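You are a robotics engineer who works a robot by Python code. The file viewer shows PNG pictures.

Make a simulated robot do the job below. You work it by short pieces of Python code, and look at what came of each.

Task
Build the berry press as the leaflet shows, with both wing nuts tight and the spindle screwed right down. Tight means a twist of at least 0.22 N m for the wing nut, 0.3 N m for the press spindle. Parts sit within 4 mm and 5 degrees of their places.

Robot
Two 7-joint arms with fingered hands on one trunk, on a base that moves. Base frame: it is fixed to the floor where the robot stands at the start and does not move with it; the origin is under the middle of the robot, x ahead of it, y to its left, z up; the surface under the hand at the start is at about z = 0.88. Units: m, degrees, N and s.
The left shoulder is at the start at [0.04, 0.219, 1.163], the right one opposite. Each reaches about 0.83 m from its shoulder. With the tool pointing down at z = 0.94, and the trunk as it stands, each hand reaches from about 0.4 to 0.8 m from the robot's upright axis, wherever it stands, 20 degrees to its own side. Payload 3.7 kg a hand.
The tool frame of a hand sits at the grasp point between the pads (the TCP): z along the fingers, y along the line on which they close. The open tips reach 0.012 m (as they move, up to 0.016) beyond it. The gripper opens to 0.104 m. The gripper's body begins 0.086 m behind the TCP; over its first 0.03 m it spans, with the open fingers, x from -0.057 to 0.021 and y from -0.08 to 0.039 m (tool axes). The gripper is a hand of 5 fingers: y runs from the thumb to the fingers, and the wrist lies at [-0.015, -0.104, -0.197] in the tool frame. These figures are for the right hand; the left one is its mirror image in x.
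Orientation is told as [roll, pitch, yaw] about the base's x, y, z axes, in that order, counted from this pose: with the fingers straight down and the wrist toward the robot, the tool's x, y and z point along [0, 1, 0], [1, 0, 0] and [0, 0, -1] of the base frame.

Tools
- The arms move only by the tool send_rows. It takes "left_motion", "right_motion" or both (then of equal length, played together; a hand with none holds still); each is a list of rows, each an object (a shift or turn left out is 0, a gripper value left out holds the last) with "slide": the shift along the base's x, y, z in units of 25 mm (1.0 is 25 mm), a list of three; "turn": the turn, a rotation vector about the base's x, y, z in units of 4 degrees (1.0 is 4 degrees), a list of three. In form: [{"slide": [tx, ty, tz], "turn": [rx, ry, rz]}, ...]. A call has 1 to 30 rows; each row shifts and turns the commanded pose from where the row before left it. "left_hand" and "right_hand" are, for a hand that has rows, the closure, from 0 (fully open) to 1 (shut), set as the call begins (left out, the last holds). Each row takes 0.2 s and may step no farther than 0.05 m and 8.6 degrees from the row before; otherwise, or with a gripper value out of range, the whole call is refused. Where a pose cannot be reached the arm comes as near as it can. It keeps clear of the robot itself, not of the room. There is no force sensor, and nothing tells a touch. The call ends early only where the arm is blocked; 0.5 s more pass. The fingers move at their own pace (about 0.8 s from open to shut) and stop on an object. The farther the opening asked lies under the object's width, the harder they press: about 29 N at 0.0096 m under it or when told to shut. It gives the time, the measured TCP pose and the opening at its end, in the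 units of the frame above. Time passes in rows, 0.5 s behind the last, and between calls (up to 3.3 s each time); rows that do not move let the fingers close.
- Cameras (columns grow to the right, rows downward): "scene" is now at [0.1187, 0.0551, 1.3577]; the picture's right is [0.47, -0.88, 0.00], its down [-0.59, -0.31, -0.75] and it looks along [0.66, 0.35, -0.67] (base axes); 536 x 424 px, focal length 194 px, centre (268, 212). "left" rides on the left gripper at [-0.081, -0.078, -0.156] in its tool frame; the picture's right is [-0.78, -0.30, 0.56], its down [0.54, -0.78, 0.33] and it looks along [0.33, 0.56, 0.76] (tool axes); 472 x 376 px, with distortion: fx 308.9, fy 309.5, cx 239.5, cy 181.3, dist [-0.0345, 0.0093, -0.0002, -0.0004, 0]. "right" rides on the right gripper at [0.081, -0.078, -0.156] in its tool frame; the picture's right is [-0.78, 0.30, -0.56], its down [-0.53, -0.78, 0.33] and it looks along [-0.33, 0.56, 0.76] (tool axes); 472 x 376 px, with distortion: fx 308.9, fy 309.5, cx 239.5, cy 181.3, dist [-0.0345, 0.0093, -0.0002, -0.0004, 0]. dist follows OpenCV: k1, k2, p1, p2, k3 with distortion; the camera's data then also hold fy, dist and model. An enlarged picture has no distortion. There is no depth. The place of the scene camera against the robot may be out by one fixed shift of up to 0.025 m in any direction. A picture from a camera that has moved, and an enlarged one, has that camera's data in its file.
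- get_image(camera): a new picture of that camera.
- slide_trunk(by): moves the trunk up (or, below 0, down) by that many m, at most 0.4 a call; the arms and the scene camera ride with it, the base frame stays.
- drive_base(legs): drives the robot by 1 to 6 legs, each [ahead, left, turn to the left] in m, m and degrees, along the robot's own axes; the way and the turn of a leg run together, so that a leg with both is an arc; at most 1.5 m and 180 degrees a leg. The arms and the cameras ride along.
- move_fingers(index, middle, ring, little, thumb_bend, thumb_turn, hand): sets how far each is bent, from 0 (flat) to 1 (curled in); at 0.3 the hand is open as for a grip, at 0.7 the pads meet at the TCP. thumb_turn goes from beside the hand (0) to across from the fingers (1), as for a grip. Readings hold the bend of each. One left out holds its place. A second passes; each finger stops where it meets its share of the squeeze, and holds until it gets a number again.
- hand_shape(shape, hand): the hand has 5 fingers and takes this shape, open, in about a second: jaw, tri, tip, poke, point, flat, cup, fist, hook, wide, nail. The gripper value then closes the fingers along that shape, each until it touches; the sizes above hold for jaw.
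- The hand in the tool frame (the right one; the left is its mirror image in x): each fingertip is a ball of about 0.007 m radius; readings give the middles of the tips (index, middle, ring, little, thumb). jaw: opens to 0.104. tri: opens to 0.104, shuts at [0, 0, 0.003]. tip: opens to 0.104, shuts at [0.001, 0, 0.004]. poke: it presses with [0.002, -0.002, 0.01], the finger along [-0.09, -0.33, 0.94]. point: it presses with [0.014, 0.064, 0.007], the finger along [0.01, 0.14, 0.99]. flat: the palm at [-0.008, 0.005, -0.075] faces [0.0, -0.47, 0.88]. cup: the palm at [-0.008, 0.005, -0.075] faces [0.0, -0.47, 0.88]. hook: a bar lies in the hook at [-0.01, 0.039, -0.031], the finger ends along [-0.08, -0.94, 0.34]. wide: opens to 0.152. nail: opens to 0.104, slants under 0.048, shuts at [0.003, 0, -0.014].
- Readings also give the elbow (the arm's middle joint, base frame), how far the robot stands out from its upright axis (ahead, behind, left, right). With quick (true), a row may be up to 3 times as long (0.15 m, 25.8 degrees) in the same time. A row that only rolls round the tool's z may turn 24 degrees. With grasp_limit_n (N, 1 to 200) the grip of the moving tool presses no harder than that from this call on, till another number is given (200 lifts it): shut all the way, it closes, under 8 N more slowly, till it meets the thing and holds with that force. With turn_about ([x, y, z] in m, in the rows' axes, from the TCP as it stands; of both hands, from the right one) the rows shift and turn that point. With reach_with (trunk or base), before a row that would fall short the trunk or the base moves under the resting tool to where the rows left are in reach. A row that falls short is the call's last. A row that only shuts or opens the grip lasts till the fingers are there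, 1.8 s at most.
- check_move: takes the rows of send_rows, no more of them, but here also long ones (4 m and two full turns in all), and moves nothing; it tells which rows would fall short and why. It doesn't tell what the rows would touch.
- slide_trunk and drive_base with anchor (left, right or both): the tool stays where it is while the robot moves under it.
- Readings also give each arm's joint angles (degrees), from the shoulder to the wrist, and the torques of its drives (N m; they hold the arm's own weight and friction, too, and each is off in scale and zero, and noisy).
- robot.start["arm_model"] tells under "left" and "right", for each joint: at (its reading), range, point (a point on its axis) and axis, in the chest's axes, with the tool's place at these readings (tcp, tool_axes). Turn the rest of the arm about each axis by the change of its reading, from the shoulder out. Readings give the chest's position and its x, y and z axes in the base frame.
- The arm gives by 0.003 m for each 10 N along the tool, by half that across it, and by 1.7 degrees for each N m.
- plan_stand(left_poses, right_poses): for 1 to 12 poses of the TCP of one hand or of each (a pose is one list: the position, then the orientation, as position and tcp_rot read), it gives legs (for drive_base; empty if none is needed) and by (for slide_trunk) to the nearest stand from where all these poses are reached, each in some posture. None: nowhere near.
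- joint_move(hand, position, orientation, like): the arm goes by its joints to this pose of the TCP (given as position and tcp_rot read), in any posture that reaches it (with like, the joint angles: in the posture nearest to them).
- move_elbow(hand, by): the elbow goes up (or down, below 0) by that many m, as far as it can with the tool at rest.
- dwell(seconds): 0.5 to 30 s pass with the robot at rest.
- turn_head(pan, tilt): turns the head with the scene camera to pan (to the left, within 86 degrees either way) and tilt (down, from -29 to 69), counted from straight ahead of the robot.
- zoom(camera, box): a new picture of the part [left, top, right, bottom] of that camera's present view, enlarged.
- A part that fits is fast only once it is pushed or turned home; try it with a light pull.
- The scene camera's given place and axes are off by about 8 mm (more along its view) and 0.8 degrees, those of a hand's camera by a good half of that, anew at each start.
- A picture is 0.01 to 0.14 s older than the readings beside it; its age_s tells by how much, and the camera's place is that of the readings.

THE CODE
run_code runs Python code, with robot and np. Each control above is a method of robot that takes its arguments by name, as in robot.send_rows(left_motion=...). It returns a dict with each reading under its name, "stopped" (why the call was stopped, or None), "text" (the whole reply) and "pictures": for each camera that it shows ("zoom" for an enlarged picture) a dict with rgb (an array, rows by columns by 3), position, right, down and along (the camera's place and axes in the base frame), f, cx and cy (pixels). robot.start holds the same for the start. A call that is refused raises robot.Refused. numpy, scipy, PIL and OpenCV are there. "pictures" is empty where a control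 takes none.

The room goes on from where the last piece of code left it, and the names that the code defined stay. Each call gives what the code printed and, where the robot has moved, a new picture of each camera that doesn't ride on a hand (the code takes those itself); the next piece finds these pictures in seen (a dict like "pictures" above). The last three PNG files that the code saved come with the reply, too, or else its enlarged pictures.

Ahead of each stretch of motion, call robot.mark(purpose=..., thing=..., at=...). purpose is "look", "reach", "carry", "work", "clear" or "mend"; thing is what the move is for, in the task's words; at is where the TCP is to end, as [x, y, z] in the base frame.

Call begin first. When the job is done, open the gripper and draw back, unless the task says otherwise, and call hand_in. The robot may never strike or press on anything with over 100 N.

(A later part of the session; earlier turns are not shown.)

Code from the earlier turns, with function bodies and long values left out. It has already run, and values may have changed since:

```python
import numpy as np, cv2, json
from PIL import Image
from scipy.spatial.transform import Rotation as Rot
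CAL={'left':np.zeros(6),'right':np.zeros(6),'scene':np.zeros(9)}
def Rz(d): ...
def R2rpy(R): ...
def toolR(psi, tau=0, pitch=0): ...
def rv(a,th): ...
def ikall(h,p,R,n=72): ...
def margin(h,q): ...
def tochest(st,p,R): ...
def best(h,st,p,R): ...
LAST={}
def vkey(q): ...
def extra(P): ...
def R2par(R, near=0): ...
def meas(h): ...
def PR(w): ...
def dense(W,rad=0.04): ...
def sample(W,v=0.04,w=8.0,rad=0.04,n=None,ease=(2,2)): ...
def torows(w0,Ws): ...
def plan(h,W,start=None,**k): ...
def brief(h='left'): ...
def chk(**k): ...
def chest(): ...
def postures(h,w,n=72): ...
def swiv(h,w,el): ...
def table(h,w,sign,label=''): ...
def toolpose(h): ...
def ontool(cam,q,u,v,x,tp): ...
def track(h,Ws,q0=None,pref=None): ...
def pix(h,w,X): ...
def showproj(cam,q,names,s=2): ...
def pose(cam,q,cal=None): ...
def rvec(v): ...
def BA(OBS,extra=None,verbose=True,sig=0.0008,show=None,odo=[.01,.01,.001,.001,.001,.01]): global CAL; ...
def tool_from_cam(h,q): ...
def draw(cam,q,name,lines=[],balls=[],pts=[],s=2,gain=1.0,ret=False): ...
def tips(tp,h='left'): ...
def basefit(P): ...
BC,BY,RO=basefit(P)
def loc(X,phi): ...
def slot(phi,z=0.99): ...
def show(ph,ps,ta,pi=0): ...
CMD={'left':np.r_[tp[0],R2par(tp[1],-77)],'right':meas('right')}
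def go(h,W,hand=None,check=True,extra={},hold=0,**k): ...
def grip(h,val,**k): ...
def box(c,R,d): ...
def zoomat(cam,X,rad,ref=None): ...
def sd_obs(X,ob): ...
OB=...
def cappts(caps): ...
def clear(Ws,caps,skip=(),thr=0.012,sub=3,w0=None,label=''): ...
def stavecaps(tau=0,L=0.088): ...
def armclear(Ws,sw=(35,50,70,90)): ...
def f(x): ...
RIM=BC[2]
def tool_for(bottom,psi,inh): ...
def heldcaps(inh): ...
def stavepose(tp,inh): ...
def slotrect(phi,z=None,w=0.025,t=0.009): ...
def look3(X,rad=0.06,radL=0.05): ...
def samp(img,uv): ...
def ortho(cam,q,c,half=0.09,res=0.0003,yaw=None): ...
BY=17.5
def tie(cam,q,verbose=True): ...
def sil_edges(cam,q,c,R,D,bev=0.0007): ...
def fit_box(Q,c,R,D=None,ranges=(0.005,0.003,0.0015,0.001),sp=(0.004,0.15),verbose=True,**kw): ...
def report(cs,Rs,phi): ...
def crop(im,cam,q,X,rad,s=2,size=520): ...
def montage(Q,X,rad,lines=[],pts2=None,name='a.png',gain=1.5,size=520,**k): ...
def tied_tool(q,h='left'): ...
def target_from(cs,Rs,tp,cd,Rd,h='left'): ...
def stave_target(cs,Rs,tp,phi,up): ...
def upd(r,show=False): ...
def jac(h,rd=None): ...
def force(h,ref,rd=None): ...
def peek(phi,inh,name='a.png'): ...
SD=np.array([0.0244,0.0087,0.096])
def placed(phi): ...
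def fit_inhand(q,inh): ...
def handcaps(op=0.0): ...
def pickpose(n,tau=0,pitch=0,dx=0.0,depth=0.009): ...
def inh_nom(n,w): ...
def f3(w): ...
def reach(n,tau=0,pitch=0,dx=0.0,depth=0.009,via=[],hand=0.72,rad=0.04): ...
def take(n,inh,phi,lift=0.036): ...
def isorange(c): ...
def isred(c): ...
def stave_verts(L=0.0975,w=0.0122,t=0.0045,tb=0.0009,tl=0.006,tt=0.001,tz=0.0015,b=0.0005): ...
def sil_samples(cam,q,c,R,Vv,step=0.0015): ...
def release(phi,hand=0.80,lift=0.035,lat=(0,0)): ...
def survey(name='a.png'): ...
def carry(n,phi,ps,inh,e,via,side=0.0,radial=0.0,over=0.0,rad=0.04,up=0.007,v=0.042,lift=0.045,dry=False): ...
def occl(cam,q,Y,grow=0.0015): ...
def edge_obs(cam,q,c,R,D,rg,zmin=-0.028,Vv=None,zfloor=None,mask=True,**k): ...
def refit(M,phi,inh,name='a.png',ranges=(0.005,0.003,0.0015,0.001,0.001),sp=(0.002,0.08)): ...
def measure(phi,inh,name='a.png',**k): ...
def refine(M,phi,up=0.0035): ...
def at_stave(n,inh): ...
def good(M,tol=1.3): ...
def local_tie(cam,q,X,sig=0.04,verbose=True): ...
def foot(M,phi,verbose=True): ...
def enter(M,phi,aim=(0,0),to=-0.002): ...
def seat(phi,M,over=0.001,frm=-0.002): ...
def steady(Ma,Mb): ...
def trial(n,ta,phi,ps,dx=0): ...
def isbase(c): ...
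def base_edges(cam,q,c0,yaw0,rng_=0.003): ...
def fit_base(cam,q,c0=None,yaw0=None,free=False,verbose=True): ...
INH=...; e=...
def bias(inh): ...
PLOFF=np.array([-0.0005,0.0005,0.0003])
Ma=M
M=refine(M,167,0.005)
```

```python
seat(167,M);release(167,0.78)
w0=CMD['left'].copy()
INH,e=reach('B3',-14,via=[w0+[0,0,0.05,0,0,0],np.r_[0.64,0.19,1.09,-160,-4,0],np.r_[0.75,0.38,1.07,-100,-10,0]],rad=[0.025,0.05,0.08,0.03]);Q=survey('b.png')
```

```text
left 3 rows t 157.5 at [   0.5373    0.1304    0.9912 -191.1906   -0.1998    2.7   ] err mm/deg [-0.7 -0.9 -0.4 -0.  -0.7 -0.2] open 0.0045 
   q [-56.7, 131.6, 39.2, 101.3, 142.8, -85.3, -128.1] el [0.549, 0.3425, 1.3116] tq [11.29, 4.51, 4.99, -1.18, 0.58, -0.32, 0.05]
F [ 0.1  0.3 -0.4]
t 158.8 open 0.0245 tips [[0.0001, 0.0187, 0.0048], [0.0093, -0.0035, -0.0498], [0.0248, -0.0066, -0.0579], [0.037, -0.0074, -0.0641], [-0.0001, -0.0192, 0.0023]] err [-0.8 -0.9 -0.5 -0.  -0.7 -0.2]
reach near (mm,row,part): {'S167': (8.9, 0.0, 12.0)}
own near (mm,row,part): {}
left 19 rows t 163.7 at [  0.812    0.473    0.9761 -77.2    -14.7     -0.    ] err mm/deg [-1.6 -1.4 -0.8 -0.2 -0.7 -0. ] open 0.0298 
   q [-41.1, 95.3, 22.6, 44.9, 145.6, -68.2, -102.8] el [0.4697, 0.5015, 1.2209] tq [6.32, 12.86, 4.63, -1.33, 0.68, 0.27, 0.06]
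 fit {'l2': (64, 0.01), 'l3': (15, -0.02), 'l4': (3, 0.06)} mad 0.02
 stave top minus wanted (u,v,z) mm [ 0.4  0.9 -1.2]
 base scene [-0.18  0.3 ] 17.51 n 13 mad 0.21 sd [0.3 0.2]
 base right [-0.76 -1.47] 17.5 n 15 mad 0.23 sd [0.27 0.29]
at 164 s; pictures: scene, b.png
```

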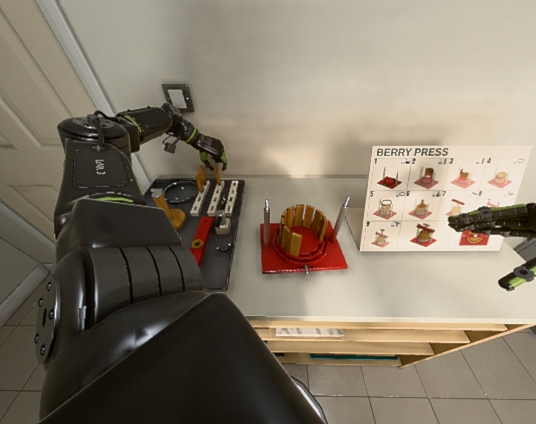

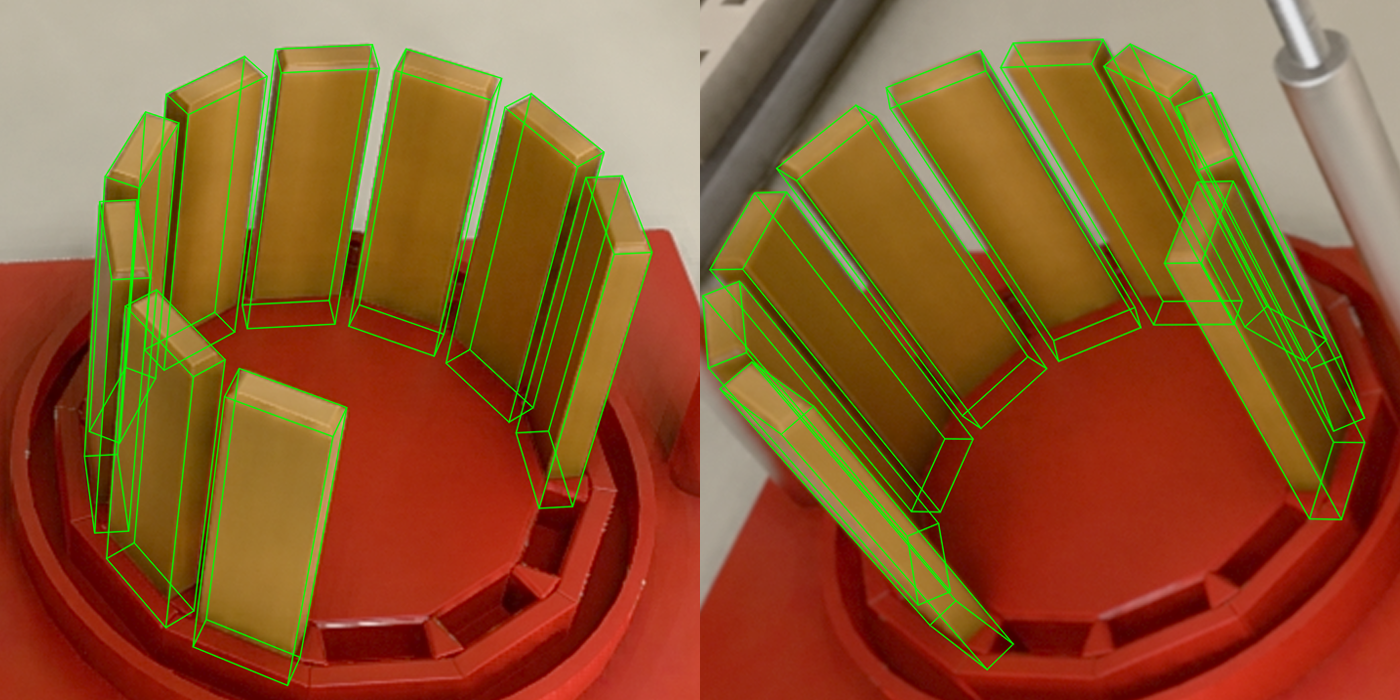

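```python
M=carry('B3',197,-163,bias(INH),e*0.5,[[0.73,0.37,1.06,-103,-14,0],[0.62,0.19,1.114,-145,-14,0]],radial=0.001,side=0.003,over=0.096,rad=[0.05,0.04,0.015],up=0.011)
```

```text
hand near (mm,row,part): {}
stave near (mm,row,part): {'S167': (6.1, 12.7, 0.0)}
t 165.2 open 0.0078 tips [[-0.0013, 0.0082, 0.004], [0.0094, -0.0038, -0.0489], [0.025, -0.0068, -0.0574], [0.0362, -0.0073, -0.0639], [0.0001, -0.0105, 0.0018]] err [-1.6 -1.2 -1.  -0.1 -0.6  0. ]
19 rows t 170.1 err [-0.2 -1.6 -2.1 -0.2 -0.3 -0.2] [-46.2, 117.4, 35.6, 109.3, 148.1, -66.8, -114.4] [0.5193, 0.4175, 1.2982] [-0.0018, 0.0092, 0.0038] [-0.0012, -0.0099, 0.0026]
 base left [-3.61  0.18] 17.5 n 12 mad 0.25 sd [0.24 0.26]
 base scene [0.   0.25] 17.5 n 14 mad 0.25 sd [0.31 0.21]
 base right [-0.68 -1.47] 17.49 n 13 mad 0.10 sd [0.28 0.29]
 fit {'l0': (11, 0.43), 'l2': (59, -0.1), 'l3': (7, 0.34), 'l4': (3, 0.49), 'r0': (14, 0.18), 'r1': (3, -0.17), 'r2': (91, 0.15), 's0': (14, -0.01), 's1': (3, -0.04), 's2': (99, 0.19)} mad 0.17
 bottom off (radial,tangent,up) mm [ 0.97  1.77 11.67]  lean deg (radial,tangent) [0.19 0.74] yaw 1.10
 in hand [-11.6  -2.2  37.4] [  2.8 -15.   -1.2] top z 1.0260
at 170 s; pictures: scene, a.png
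```

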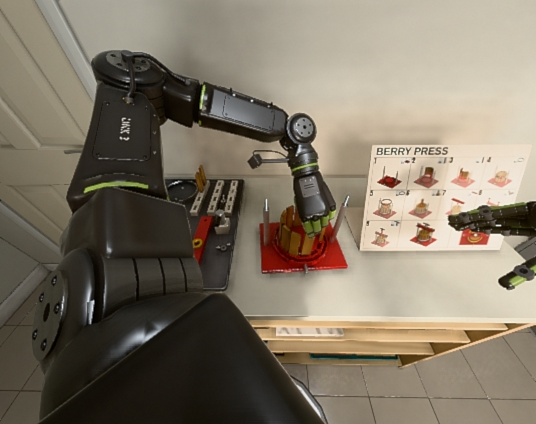

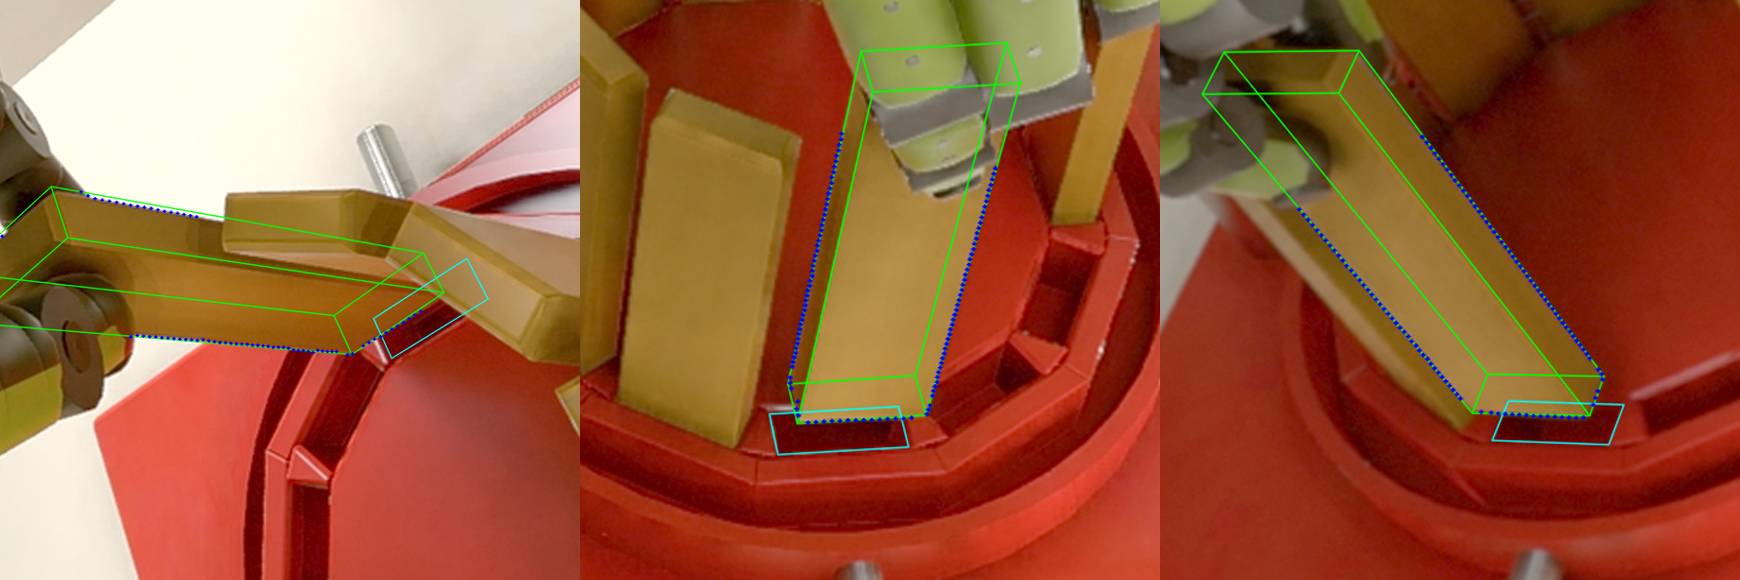

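```python
phi=197
M=refine(M,phi,0.005)
if good(M,1.8):
    M['rep']=(M['rep'][0],M['rep'][1]*0.6,M['rep'][2]*0.6);Q=enter(M,phi)
```

```text
[ 0.0003  0.0031 -0.0066 -1.0462 -0.7341  0.2038]
left 2 rows t 170.9 at [   0.5387    0.1017    1.0097 -163.0617  -15.2826    2.7991] err mm/deg [-1.  -0.7 -1.2 -0.1 -0.6 -0.1] open 0.0064 
   q [-47.0, 116.3, 35.5, 109.4, 147.6, -66.7, -116.4] el [0.5165, 0.4233, 1.2947] tq [9.36, 5.82, 5.57, -1.16, 0.79, -0.08, 0.01]
 base left [-3.18 -0.77] 17.5 n 11 mad 0.16 sd [0.22 0.26]
 base scene [-0.04  0.24] 17.5 n 11 mad 0.26 sd [0.32 0.25]
 base right [-0.73 -1.37] 17.49 n 12 mad 0.06 sd [0.28 0.29]
 fit {'l0': (6, 0.43), 'l2': (53, -0.04), 'l3': (8, 0.1), 'l4': (3, 0.42), 'r0': (14, 0.2), 'r1': (3, -0.23), 'r2': (94, 0.04), 's0': (14, -0.11), 's1': (3, 0.26), 's2': (99, 0.07)} mad 0.08
 bottom off (radial,tangent,up) mm [0.38 0.22 5.32]  lean deg (radial,tangent) [-0.1  -0.25] yaw 1.03
 in hand [-11.8  -2.1  37.2] [  3. -15.  -2.] top z 1.0197
[ 0.0003  0.0003 -0.0008  0.      0.      0.    ]
t 172.1 F [-0.6 -0.2 -0.3] err [-1.  -1.4  0.1 -0.2 -0.6 -0.3]
 bottom off (radial,tangent,up) mm [ 0.42 -0.71 -1.23]  lean deg (radial,tangent) [ 0.   -0.29] yaw 1.17
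at 172 s; pictures: scene, a.png
```

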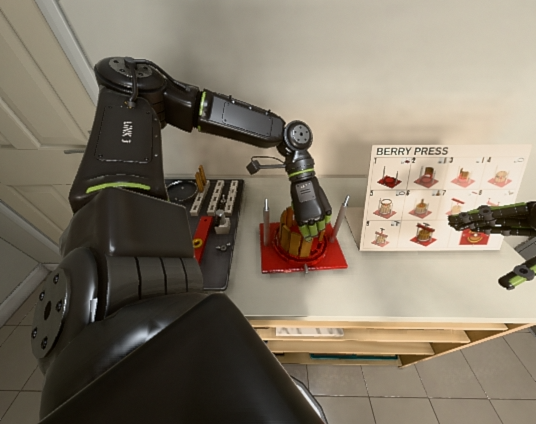

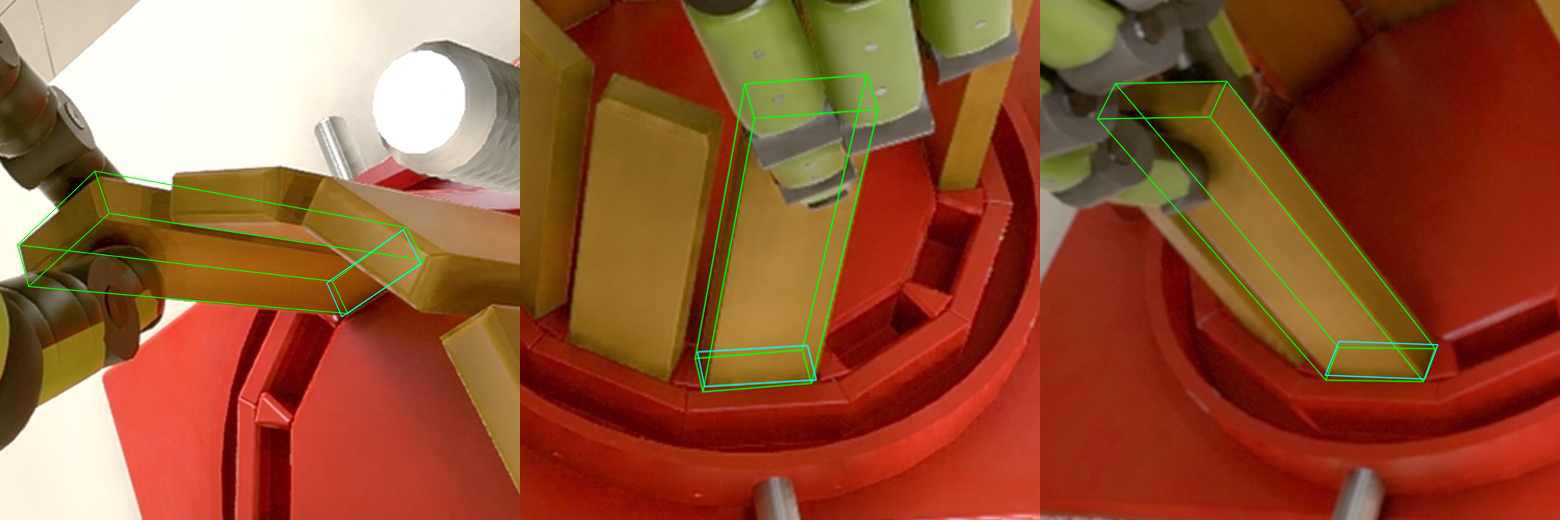

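```python
seat(197,M);release(197,0.78)
w0=CMD['left'].copy()
print(pickpose('A3',-22,0,0,0.009),pickpose('A2',-12,0,0,0.009))
INH,e=reach('A3',-22,via=[w0+[0,0,0.05,0,0,0],np.r_[0.64,0.19,1.09,-140,-18,0],np.r_[0.74,0.41,1.07,-95,-20,0]],rad=[0.025,0.05,0.08,0.03]);Q=survey('b.png')
```

```text
left 3 rows t 172.9 at [   0.5391    0.1014    0.9921 -163.1163  -15.2851    2.5917] err mm/deg [-0.9 -1.3  0.7 -0.2 -0.6 -0.3] open 0.0064 
   q [-49.8, 116.5, 35.2, 109.3, 146.8, -64.5, -118.1] el [0.5209, 0.4229, 1.2868] tq [8.65, 4.99, 4.96, -0.78, 0.65, -0.11, 0.02]
F [ 0.   0.2 -1.9]
t 174.4 open 0.0239 tips [[0.0004, 0.0193, 0.0038], [0.0073, -0.0043, -0.048], [0.0251, -0.0078, -0.0583], [0.0367, -0.0078, -0.0613], [0.0003, -0.0197, 0.0031]] err [-0.6 -0.6 -1.2 -0.2 -0.6 -0.3]
[  0.7992   0.532    0.9765 -77.     -22.       0.    ] [  0.753    0.5214   0.9765 -77.     -12.       0.    ]
reach near (mm,row,part): {'S197': (9.5, 0.0, 12.0)}
own near (mm,row,part): {}
left 17 rows t 178.5 at [  0.7984   0.5316   0.9737 -77.2218 -22.0997  -0.3238] err mm/deg [-1.1 -0.9 -3.3 -0.2 -0.1 -0.3] open 0.029 
   q [-12.4, 77.4, 34.8, 45.5, 104.5, -79.7, -102.6] el [0.4391, 0.5196, 1.1412] tq [3.29, 17.41, 4.69, 2.7, 0.77, 0.25, 0.08]
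 fit {'l2': (84, -0.0), 'l3': (13, -0.01), 'l4': (3, 0.02)} mad 0.02
 stave top minus wanted (u,v,z) mm [-2.1  1.6  1.7]
 base scene [-0.37  0.17] 17.51 n 10 mad 0.14 sd [0.33 0.22]
 base right [-0.5  -1.36] 17.49 n 9 mad 0.09 sd [0.31 0.33]
at 178 s; pictures: scene, b.png
```

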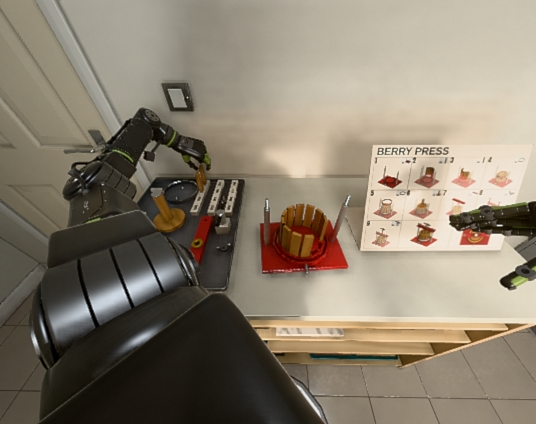

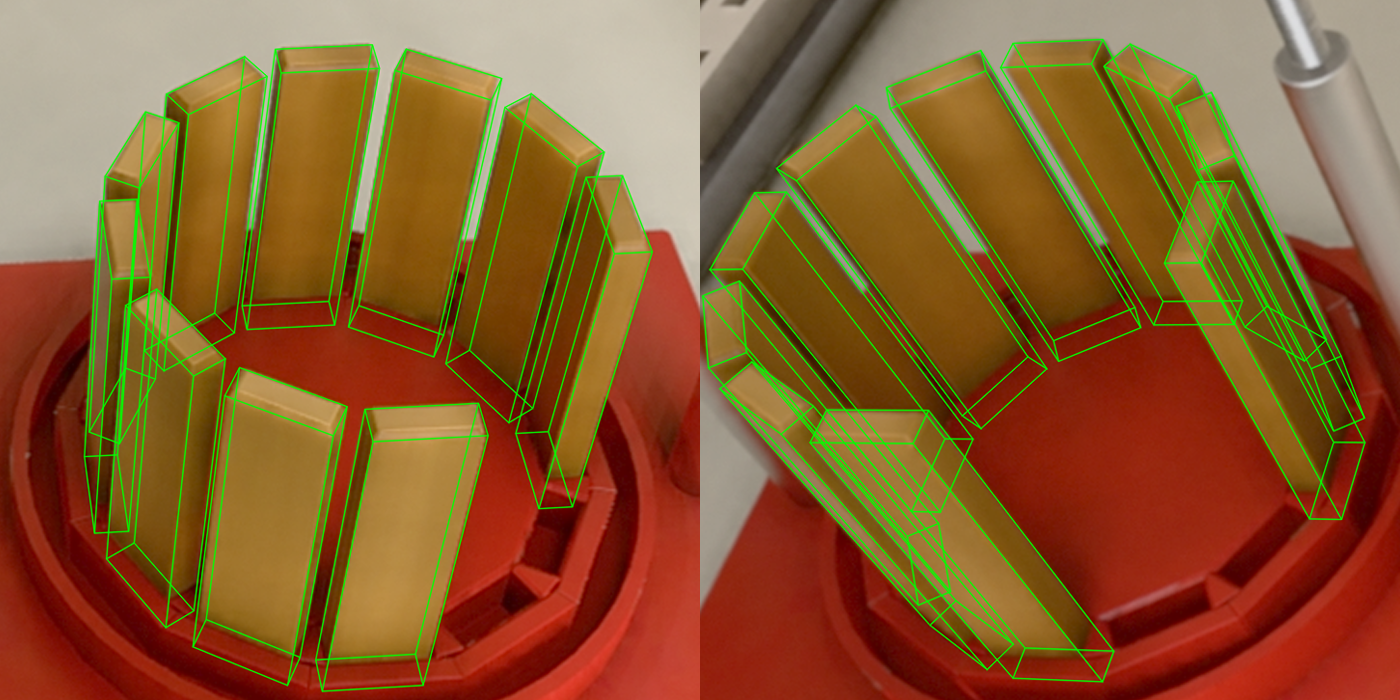

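```python
print(INH[0],e)
carry('A3',257,-103,bias(INH),e*0.5,[[0.73,0.37,1.07,-90,-22,0],[0.62,0.17,1.114,-100,-22,0]],radial=0.000,side=-0.003,over=0.096,rad=[0.05,0.04,0.015],up=0.011,dry=True)
q=zoomat('left',OB['A3'][1]+[0,0,0.035],0.06);draw('left',q,'a.png',lines=box(*OB['A3'][1:]))
```

```text
[-0.0143 -0.0025  0.0364] [-0.0024  0.0011  0.0017]
hand near (mm,row,part): {}
stave near (mm,row,part): {'S-73': (7.8, 14.7, 2.0)}
21
at 178 s; pictures: scene, a.png
```

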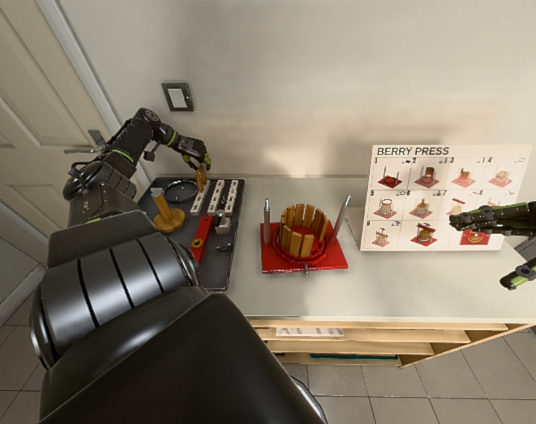

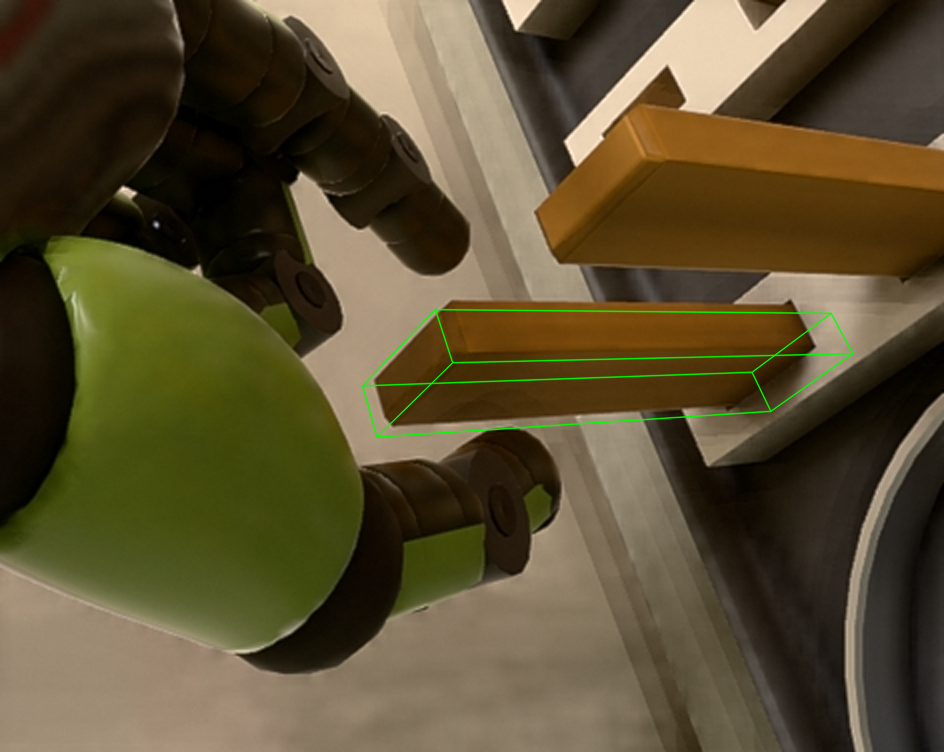

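```python
inh=bias(INH)
w1=tool_for(slot(257,RIM-0.014)+PLOFF,-103+BY-17,inh);print(w1)
print('now swivel',swiv('left',meas('left'),np.array(LAST['left_elbow'])))
armclear([w1,np.r_[0.73,0.37,1.07,-90,-22,0],np.r_[0.62,0.17,1.114,-100,-22,0]],sw=(20,35,50,70))
table('left',w1,-1)
```

```text
[   0.5828    0.0623    0.9919 -101.8823  -21.986     2.8097]
now swivel 66.6486374496433
swivel 20 (np.float64(-0.009), 'table', 0, 21)
swivel 35 (np.float64(0.013), 'rodL', 0, 36)
swivel 50 (np.float64(0.025), 'rodL', 0, 51)
swivel 70 (np.float64(0.043), 'rodL', 0, 71)
                 .   6  15  15  15  15  15   6   .   .   .   .   . |   .   .   .   .   .   .   .  15  15  15   4   .   .
at 178 s; pictures: none, as the robot has not moved
```

```python
M=carry('A3',257,-103,bias(INH),e*0.5,[[0.73,0.37,1.07,-90,-22,0],[0.62,0.17,1.114,-100,-22,0]],radial=0.000,side=-0.003,over=0.096,rad=[0.05,0.04,0.015],up=0.011)
```

```text
hand near (mm,row,part): {}
stave near (mm,row,part): {'S-73': (7.8, 14.7, 2.0)}
t 180.8 open 0.0058 tips [[-0.0024, 0.0078, 0.0041], [0.0081, -0.0032, -0.0568], [0.0251, -0.0065, -0.0636], [0.0351, -0.0069, -0.0689], [0.0004, -0.0106, 0.0025]] err [-1.4 -0.6 -0.6 -0.2 -0.1 -0.3]
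21 rows t 186.2 err [-1.6 -0.3 -1.5  0.  -0.3 -0.3] [-36.4, 107.8, 29.3, 130.5, 86.2, -30.4, -20.0] [0.4947, 0.4634, 1.2767] [-0.0014, 0.0076, 0.0038] [0.0004, -0.0106, 0.0025]
no tie left
no tie left
 base scene [-0.1   0.29] 17.51 n 8 mad 0.14 sd [0.35 0.33]
 base right [-0.66 -1.41] 17.49 n 9 mad 0.12 sd [0.31 0.3 ]
 fit {'l2': (46, 0.07), 'l3': (9, -0.05), 'l4': (2, 0.72), 'r0': (14, -0.1), 'r1': (3, 0.2), 'r2': (97, -0.03), 's0': (15, 0.02), 's2': (35, 0.07)} mad 0.12
 bottom off (radial,tangent,up) mm [-1.98 -0.73  9.68]  lean deg (radial,tangent) [ 4.43 -1.95] yaw 1.95
 in hand [-12.9  -3.7  37.6] [  7.3 -20.3  -0.9] top z 1.0237
at 186 s; pictures: scene, a.png
```

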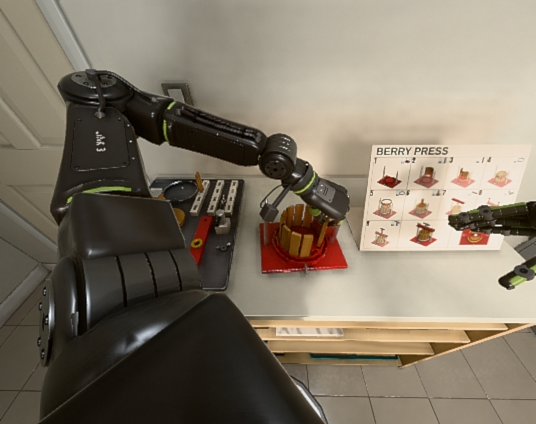

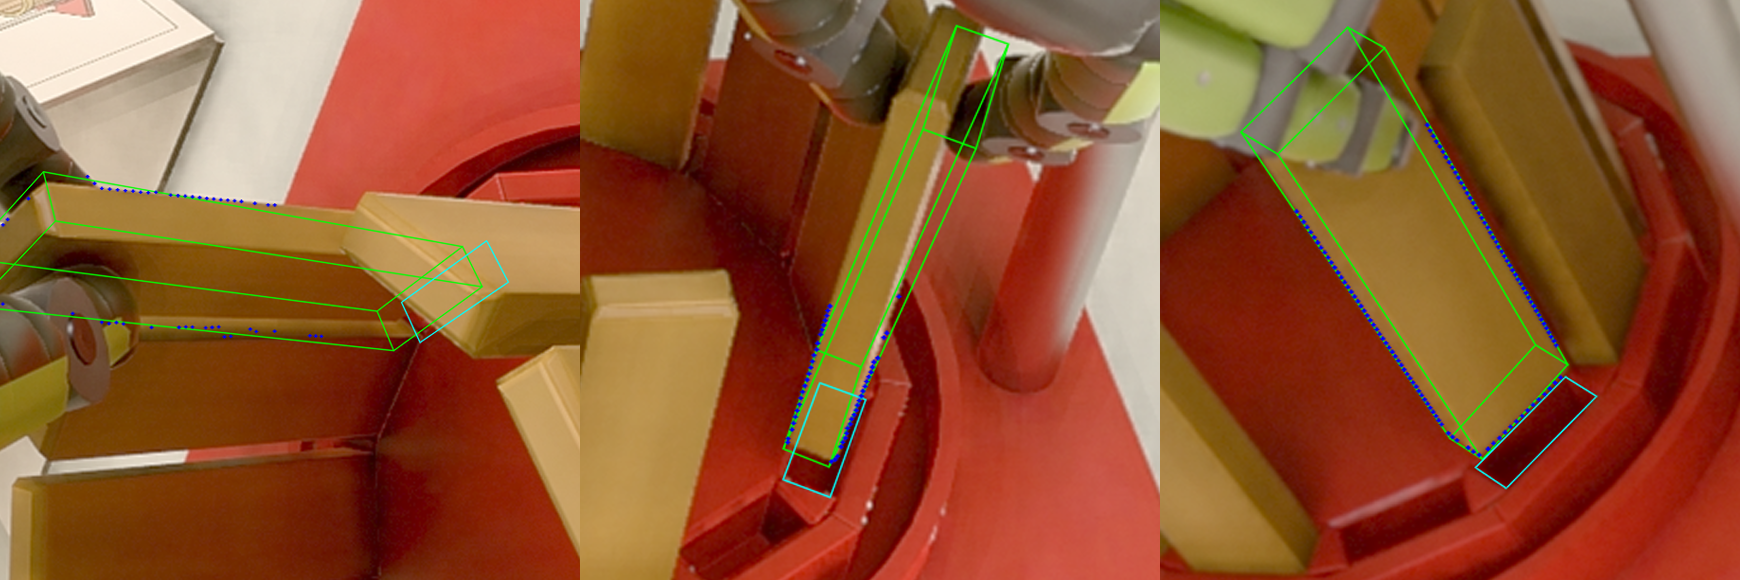

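```python
inh=bias(INH);inh=(inh[0]+PR(np.r_[0,0,0,-77,-22,0])[1].T@(e*0.5),inh[1])
tp=M['tp'];cs,Rs=stavepose(tp,inh);report(cs,Rs,257)
montage(M['Q'],slot(257,RIM+0.045),0.052,lines=box(cs,Rs,SD)+[(slotrect(257),(0,255,255))]+sum([box(*OB[k][1:]) for k in ('S-73','S197')],[]),name='a.png',gain=1.7,size=640)
```

```text
bottom off (radial,tangent,up) mm [ 0.43 -4.87 10.82]  lean deg (radial,tangent) [ 0.09 -0.37] yaw -0.06
at 186 s; pictures: a.png
```

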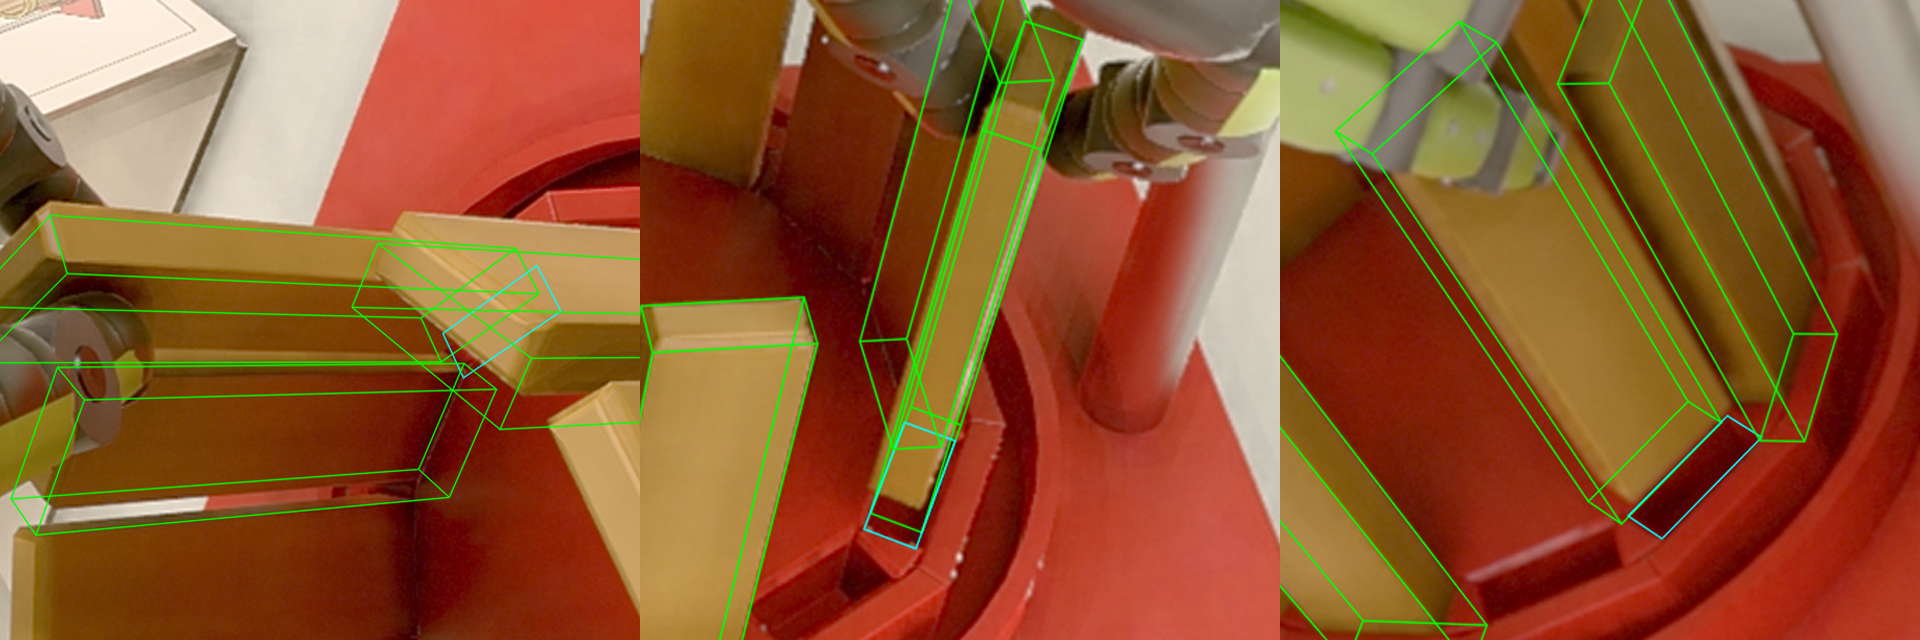

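```python
Q2={k:M['Q'][k] for k in ('scene','right')}
c0=cs+Rz(257.5)@[0,0.004,0]
c2,R2,pts=fit_box(Q2,c0,Rs,ranges=(0.0015,0.001,0.0008,0.0008),sp=(0.003,0.02));rep=report(c2,R2,257)
q=M['Q']['left'];CAL[vkey(q)]=np.r_[c2-cs,0,0,0];print(c2-cs)
montage(M['Q'],slot(257,RIM+0.045),0.052,lines=box(c2,R2,SD)+[(slotrect(257),(0,255,255))]+sum([box(*OB[k][1:]) for k in ('S-73','S197')],[]),name='a.png',gain=1.7,size=640,pts2=pts)
```

```text
fit {'r0': (14, 0.0), 'r1': (3, 0.23), 'r2': (94, 0.05), 's0': (15, 0.02), 's1': (3, -0.58), 's2': (43, 0.05)} mad 0.05
 bottom off (radial,tangent,up) mm [-0.62 -1.18 11.42]  lean deg (radial,tangent) [ 0.55 -0.68] yaw -1.50
[ 0.0035 -0.0001  0.0006]
at 186 s; pictures: a.png
```

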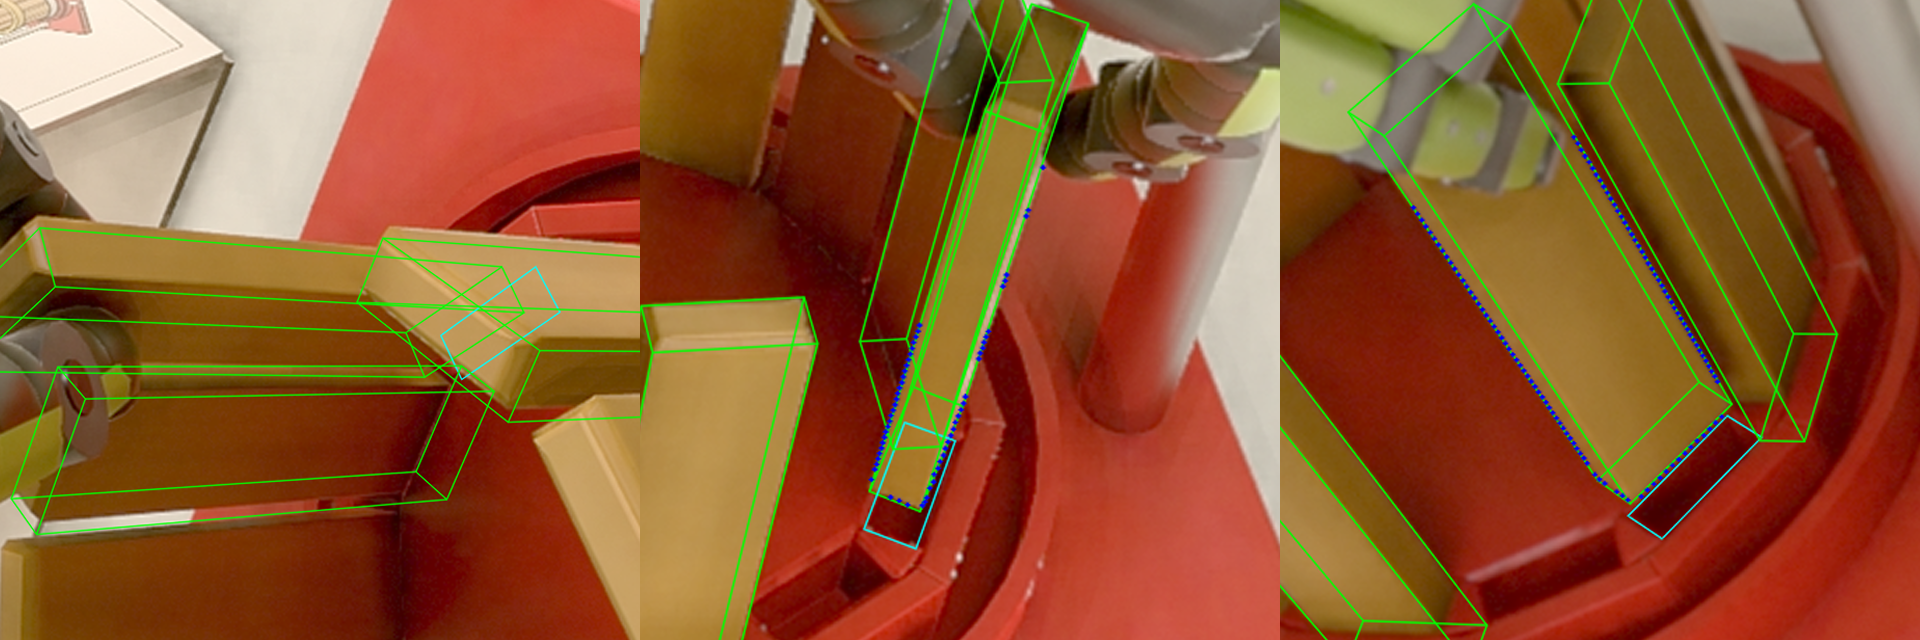

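```python
LOFF=CAL[vkey(M['Q']['left'])].copy()
def measure2(phi,inh,name='a.png',ranges=(0.002,0.0012,0.0008,0.0008),sp=(0.003,0.015),fit=True):
    Q={c:zoomat(c,(slot(phi,RIM+0.06)+BC)/2 if c!='left' else slot(phi,RIM+0.03),0.085 if c!='left' else 0.065) for c in ('left','scene','right')}
    for c in ('scene','right'): tie(c,Q[c])
    CAL[vkey(Q['left'])]=LOFF.copy();tp=tied_tool(Q['left']);cs,Rs=stavepose(tp,inh);pts=None
    if fit: cs,Rs,pts=fit_box({k:Q[k] for k in ('scene','right')},cs,Rs,ranges=ranges,sp=sp)
    rep=report(cs,Rs,phi);inh=(tp[1].T@(cs-tp[0]),tp[1].T@Rs)
    montage(Q,slot(phi,RIM+0.045),0.052,lines=box(cs,Rs,SD)+[(slotrect(phi),(0,255,255))],pts2=pts,name=name,gain=1.7,size=620)
    return dict(Q=Q,tp=tp,cs=cs,Rs=Rs,inh=inh,rep=rep)
tp=tied_tool(M['Q']['left'])
Rm=rvec(0.6*Rot.from_matrix(R2@Rs.T).as_rotvec())@Rs
cm=c2+R2[:,2]*SD[2]/2-Rm[:,2]*SD[2]/2
inh=(tp[1].T@(cm-tp[0]),tp[1].T@Rm)
w=stave_target(cm,Rm,tp,257,0.005);print(np.round(w-CMD['left'],4))
go('left',[w],v=0.006,w=4,ease=(0,1),check=False)
M=measure2(257,inh)
```

```text
[ 0.002  -0.0005 -0.0064  1.0687  0.5611  0.3908]
left 2 rows t 187.2 at [   0.582     0.0602    1.0094 -100.7807  -21.7726    3.0153] err mm/deg [-0.9 -1.9 -0.3  0.  -0.3 -0.2] open 0.0056 
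   q [-37.8, 108.7, 29.0, 129.8, 84.7, -28.9, -17.9] el [0.4936, 0.4584, 1.2763] tq [7.66, 7.53, 5.69, -0.16, -0.14, 0.76, 0.11]
 base scene [0.02 0.32] 17.51 n 8 mad 0.28 sd [0.35 0.34]
 base right [-0.59 -1.44] 17.49 n 7 mad 0.18 sd [0.4  0.31]
 fit {'r0': (14, -0.04), 'r1': (3, 0.28), 'r2': (61, 0.03), 's0': (15, 0.04), 's1': (3, -0.32), 's2': (80, 0.0)} mad 0.06
 bottom off (radial,tangent,up) mm [0.84 0.47 5.04]  lean deg (radial,tangent) [ 0.43 -0.14] yaw 0.57
at 187 s; pictures: scene, a.png
```

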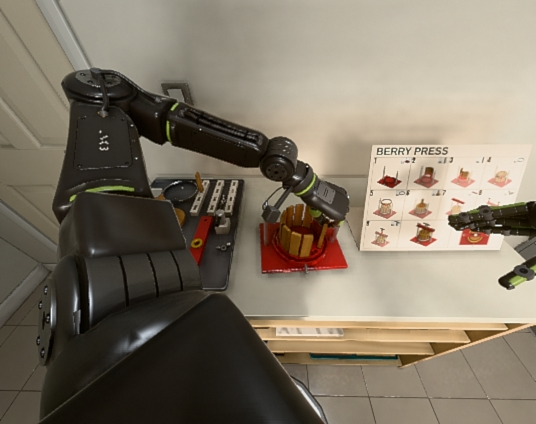

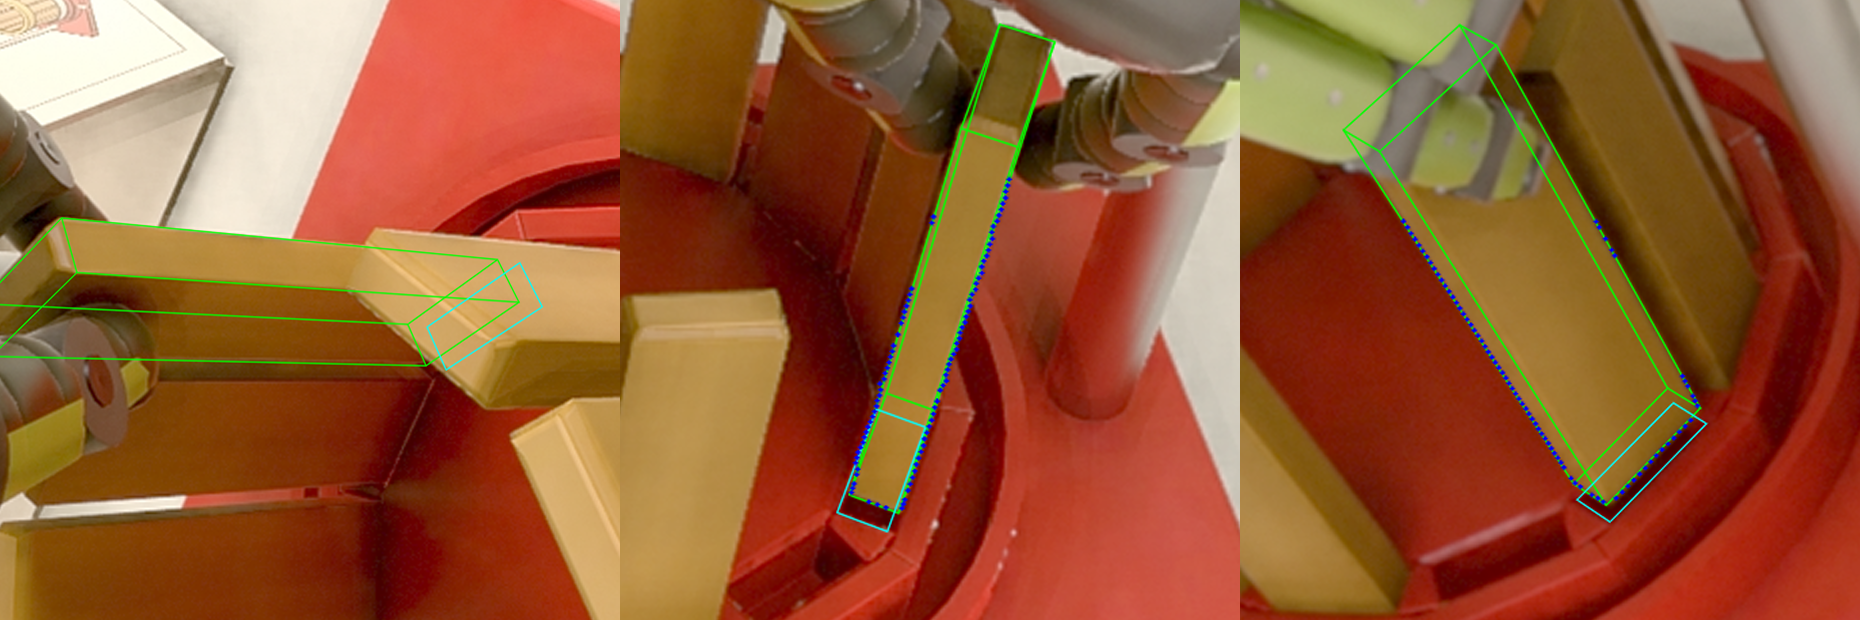

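```python
_peek=peek
def peek(phi,inh,name='a.png'): return measure2(phi,inh,name,fit=False)['Q']
Q=enter(M,257)
```

```text
[-0.0003  0.0009 -0.0005  0.      0.      0.    ]
t 188.5 F [-0.5  0.1  0.5] err [-2.6  0.1 -1.1 -0.  -0.2 -0.3]
 base scene [-0.31  0.53] 17.52 n 6 mad 0.28 sd [0.48 0.35]
 base right [-0.64 -1.42] 17.49 n 6 mad 0.10 sd [0.46 0.44]
 bottom off (radial,tangent,up) mm [-1.39 -1.23 -1.05]  lean deg (radial,tangent) [ 0.47 -0.03] yaw 0.54
at 188 s; pictures: scene, a.png
```

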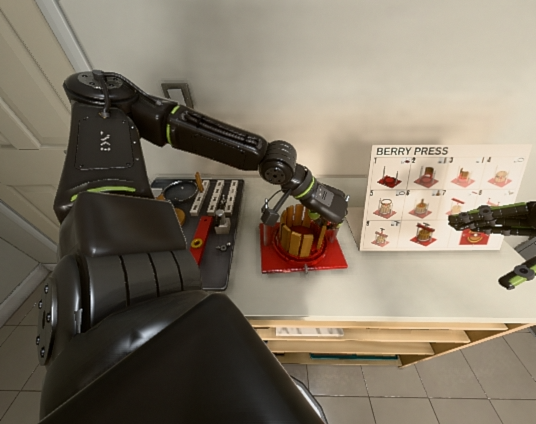

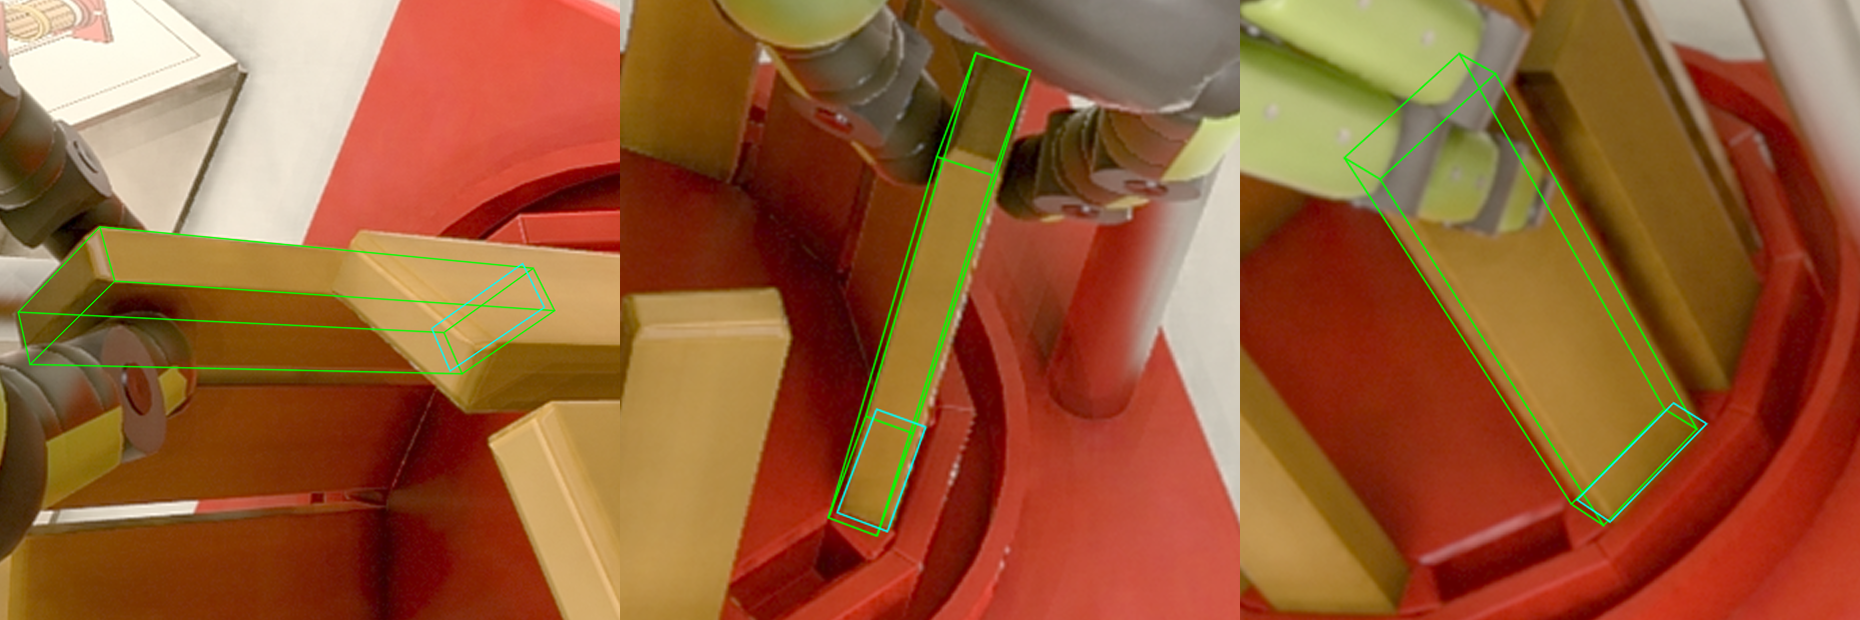

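```python
seat(257,M);release(257,0.78)
w0=CMD['left'].copy()
INH,e=reach('A2',-12,via=[w0+[0,0,0.055,0,0,0],np.r_[0.63,0.17,1.10,-100,-18,0],np.r_[0.72,0.42,1.07,-85,-13,0]],rad=[0.025,0.05,0.08,0.03]);Q=survey('a.png')
```

```text
left 3 rows t 189.4 at [   0.5822    0.0624    0.9902 -100.6315  -21.5748    2.9036] err mm/deg [-0.5 -0.6 -0.2  0.2 -0.1 -0.3] open 0.0056 
   q [-40.6, 108.7, 27.9, 129.9, 79.7, -26.3, -15.4] el [0.4985, 0.4603, 1.2765] tq [7.64, 7.26, 5.21, 0.2, -0.07, 0.66, 0.12]
F [-0.2  0.3 -0.8]
t 190.7 open 0.0236 tips [[-0.0002, 0.0187, 0.0038], [0.0087, -0.005, -0.0485], [0.0244, -0.0072, -0.058], [0.0359, -0.0079, -0.0629], [-0.0004, -0.0199, 0.003]] err [-0.5 -0.6 -0.4 -0.1 -0.3 -0.4]
reach near (mm,row,part): {'S257': (9.5, 0.0, 2.0)}
own near (mm,row,part): {}
left 16 rows t 195.2 at [  0.7526   0.5215   0.978  -77.009  -12.2995  -0.5117] err mm/deg [-0.7 -0.4  1.  -0.  -0.3 -0.5] open 0.0279 
   q [-18.1, 73.6, 47.1, 52.6, 96.9, -90.6, -92.4] el [0.4274, 0.5213, 1.1266] tq [3.14, 17.09, 4.79, 2.67, 0.79, 0.25, 0.09]
 fit {'l2': (53, -0.01), 'l3': (11, -0.04), 'l4': (3, 0.08)} mad 0.04
 stave top minus wanted (u,v,z) mm [-0.8  0.2 -1.2]
 base scene [-0.13  0.38] 17.51 n 7 mad 0.41 sd [0.41 0.35]
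 base right [-0.52 -1.37] 17.5 n 6 mad 0.15 sd [0.48 0.45]
at 195 s; pictures: scene, b.png, a.png
```

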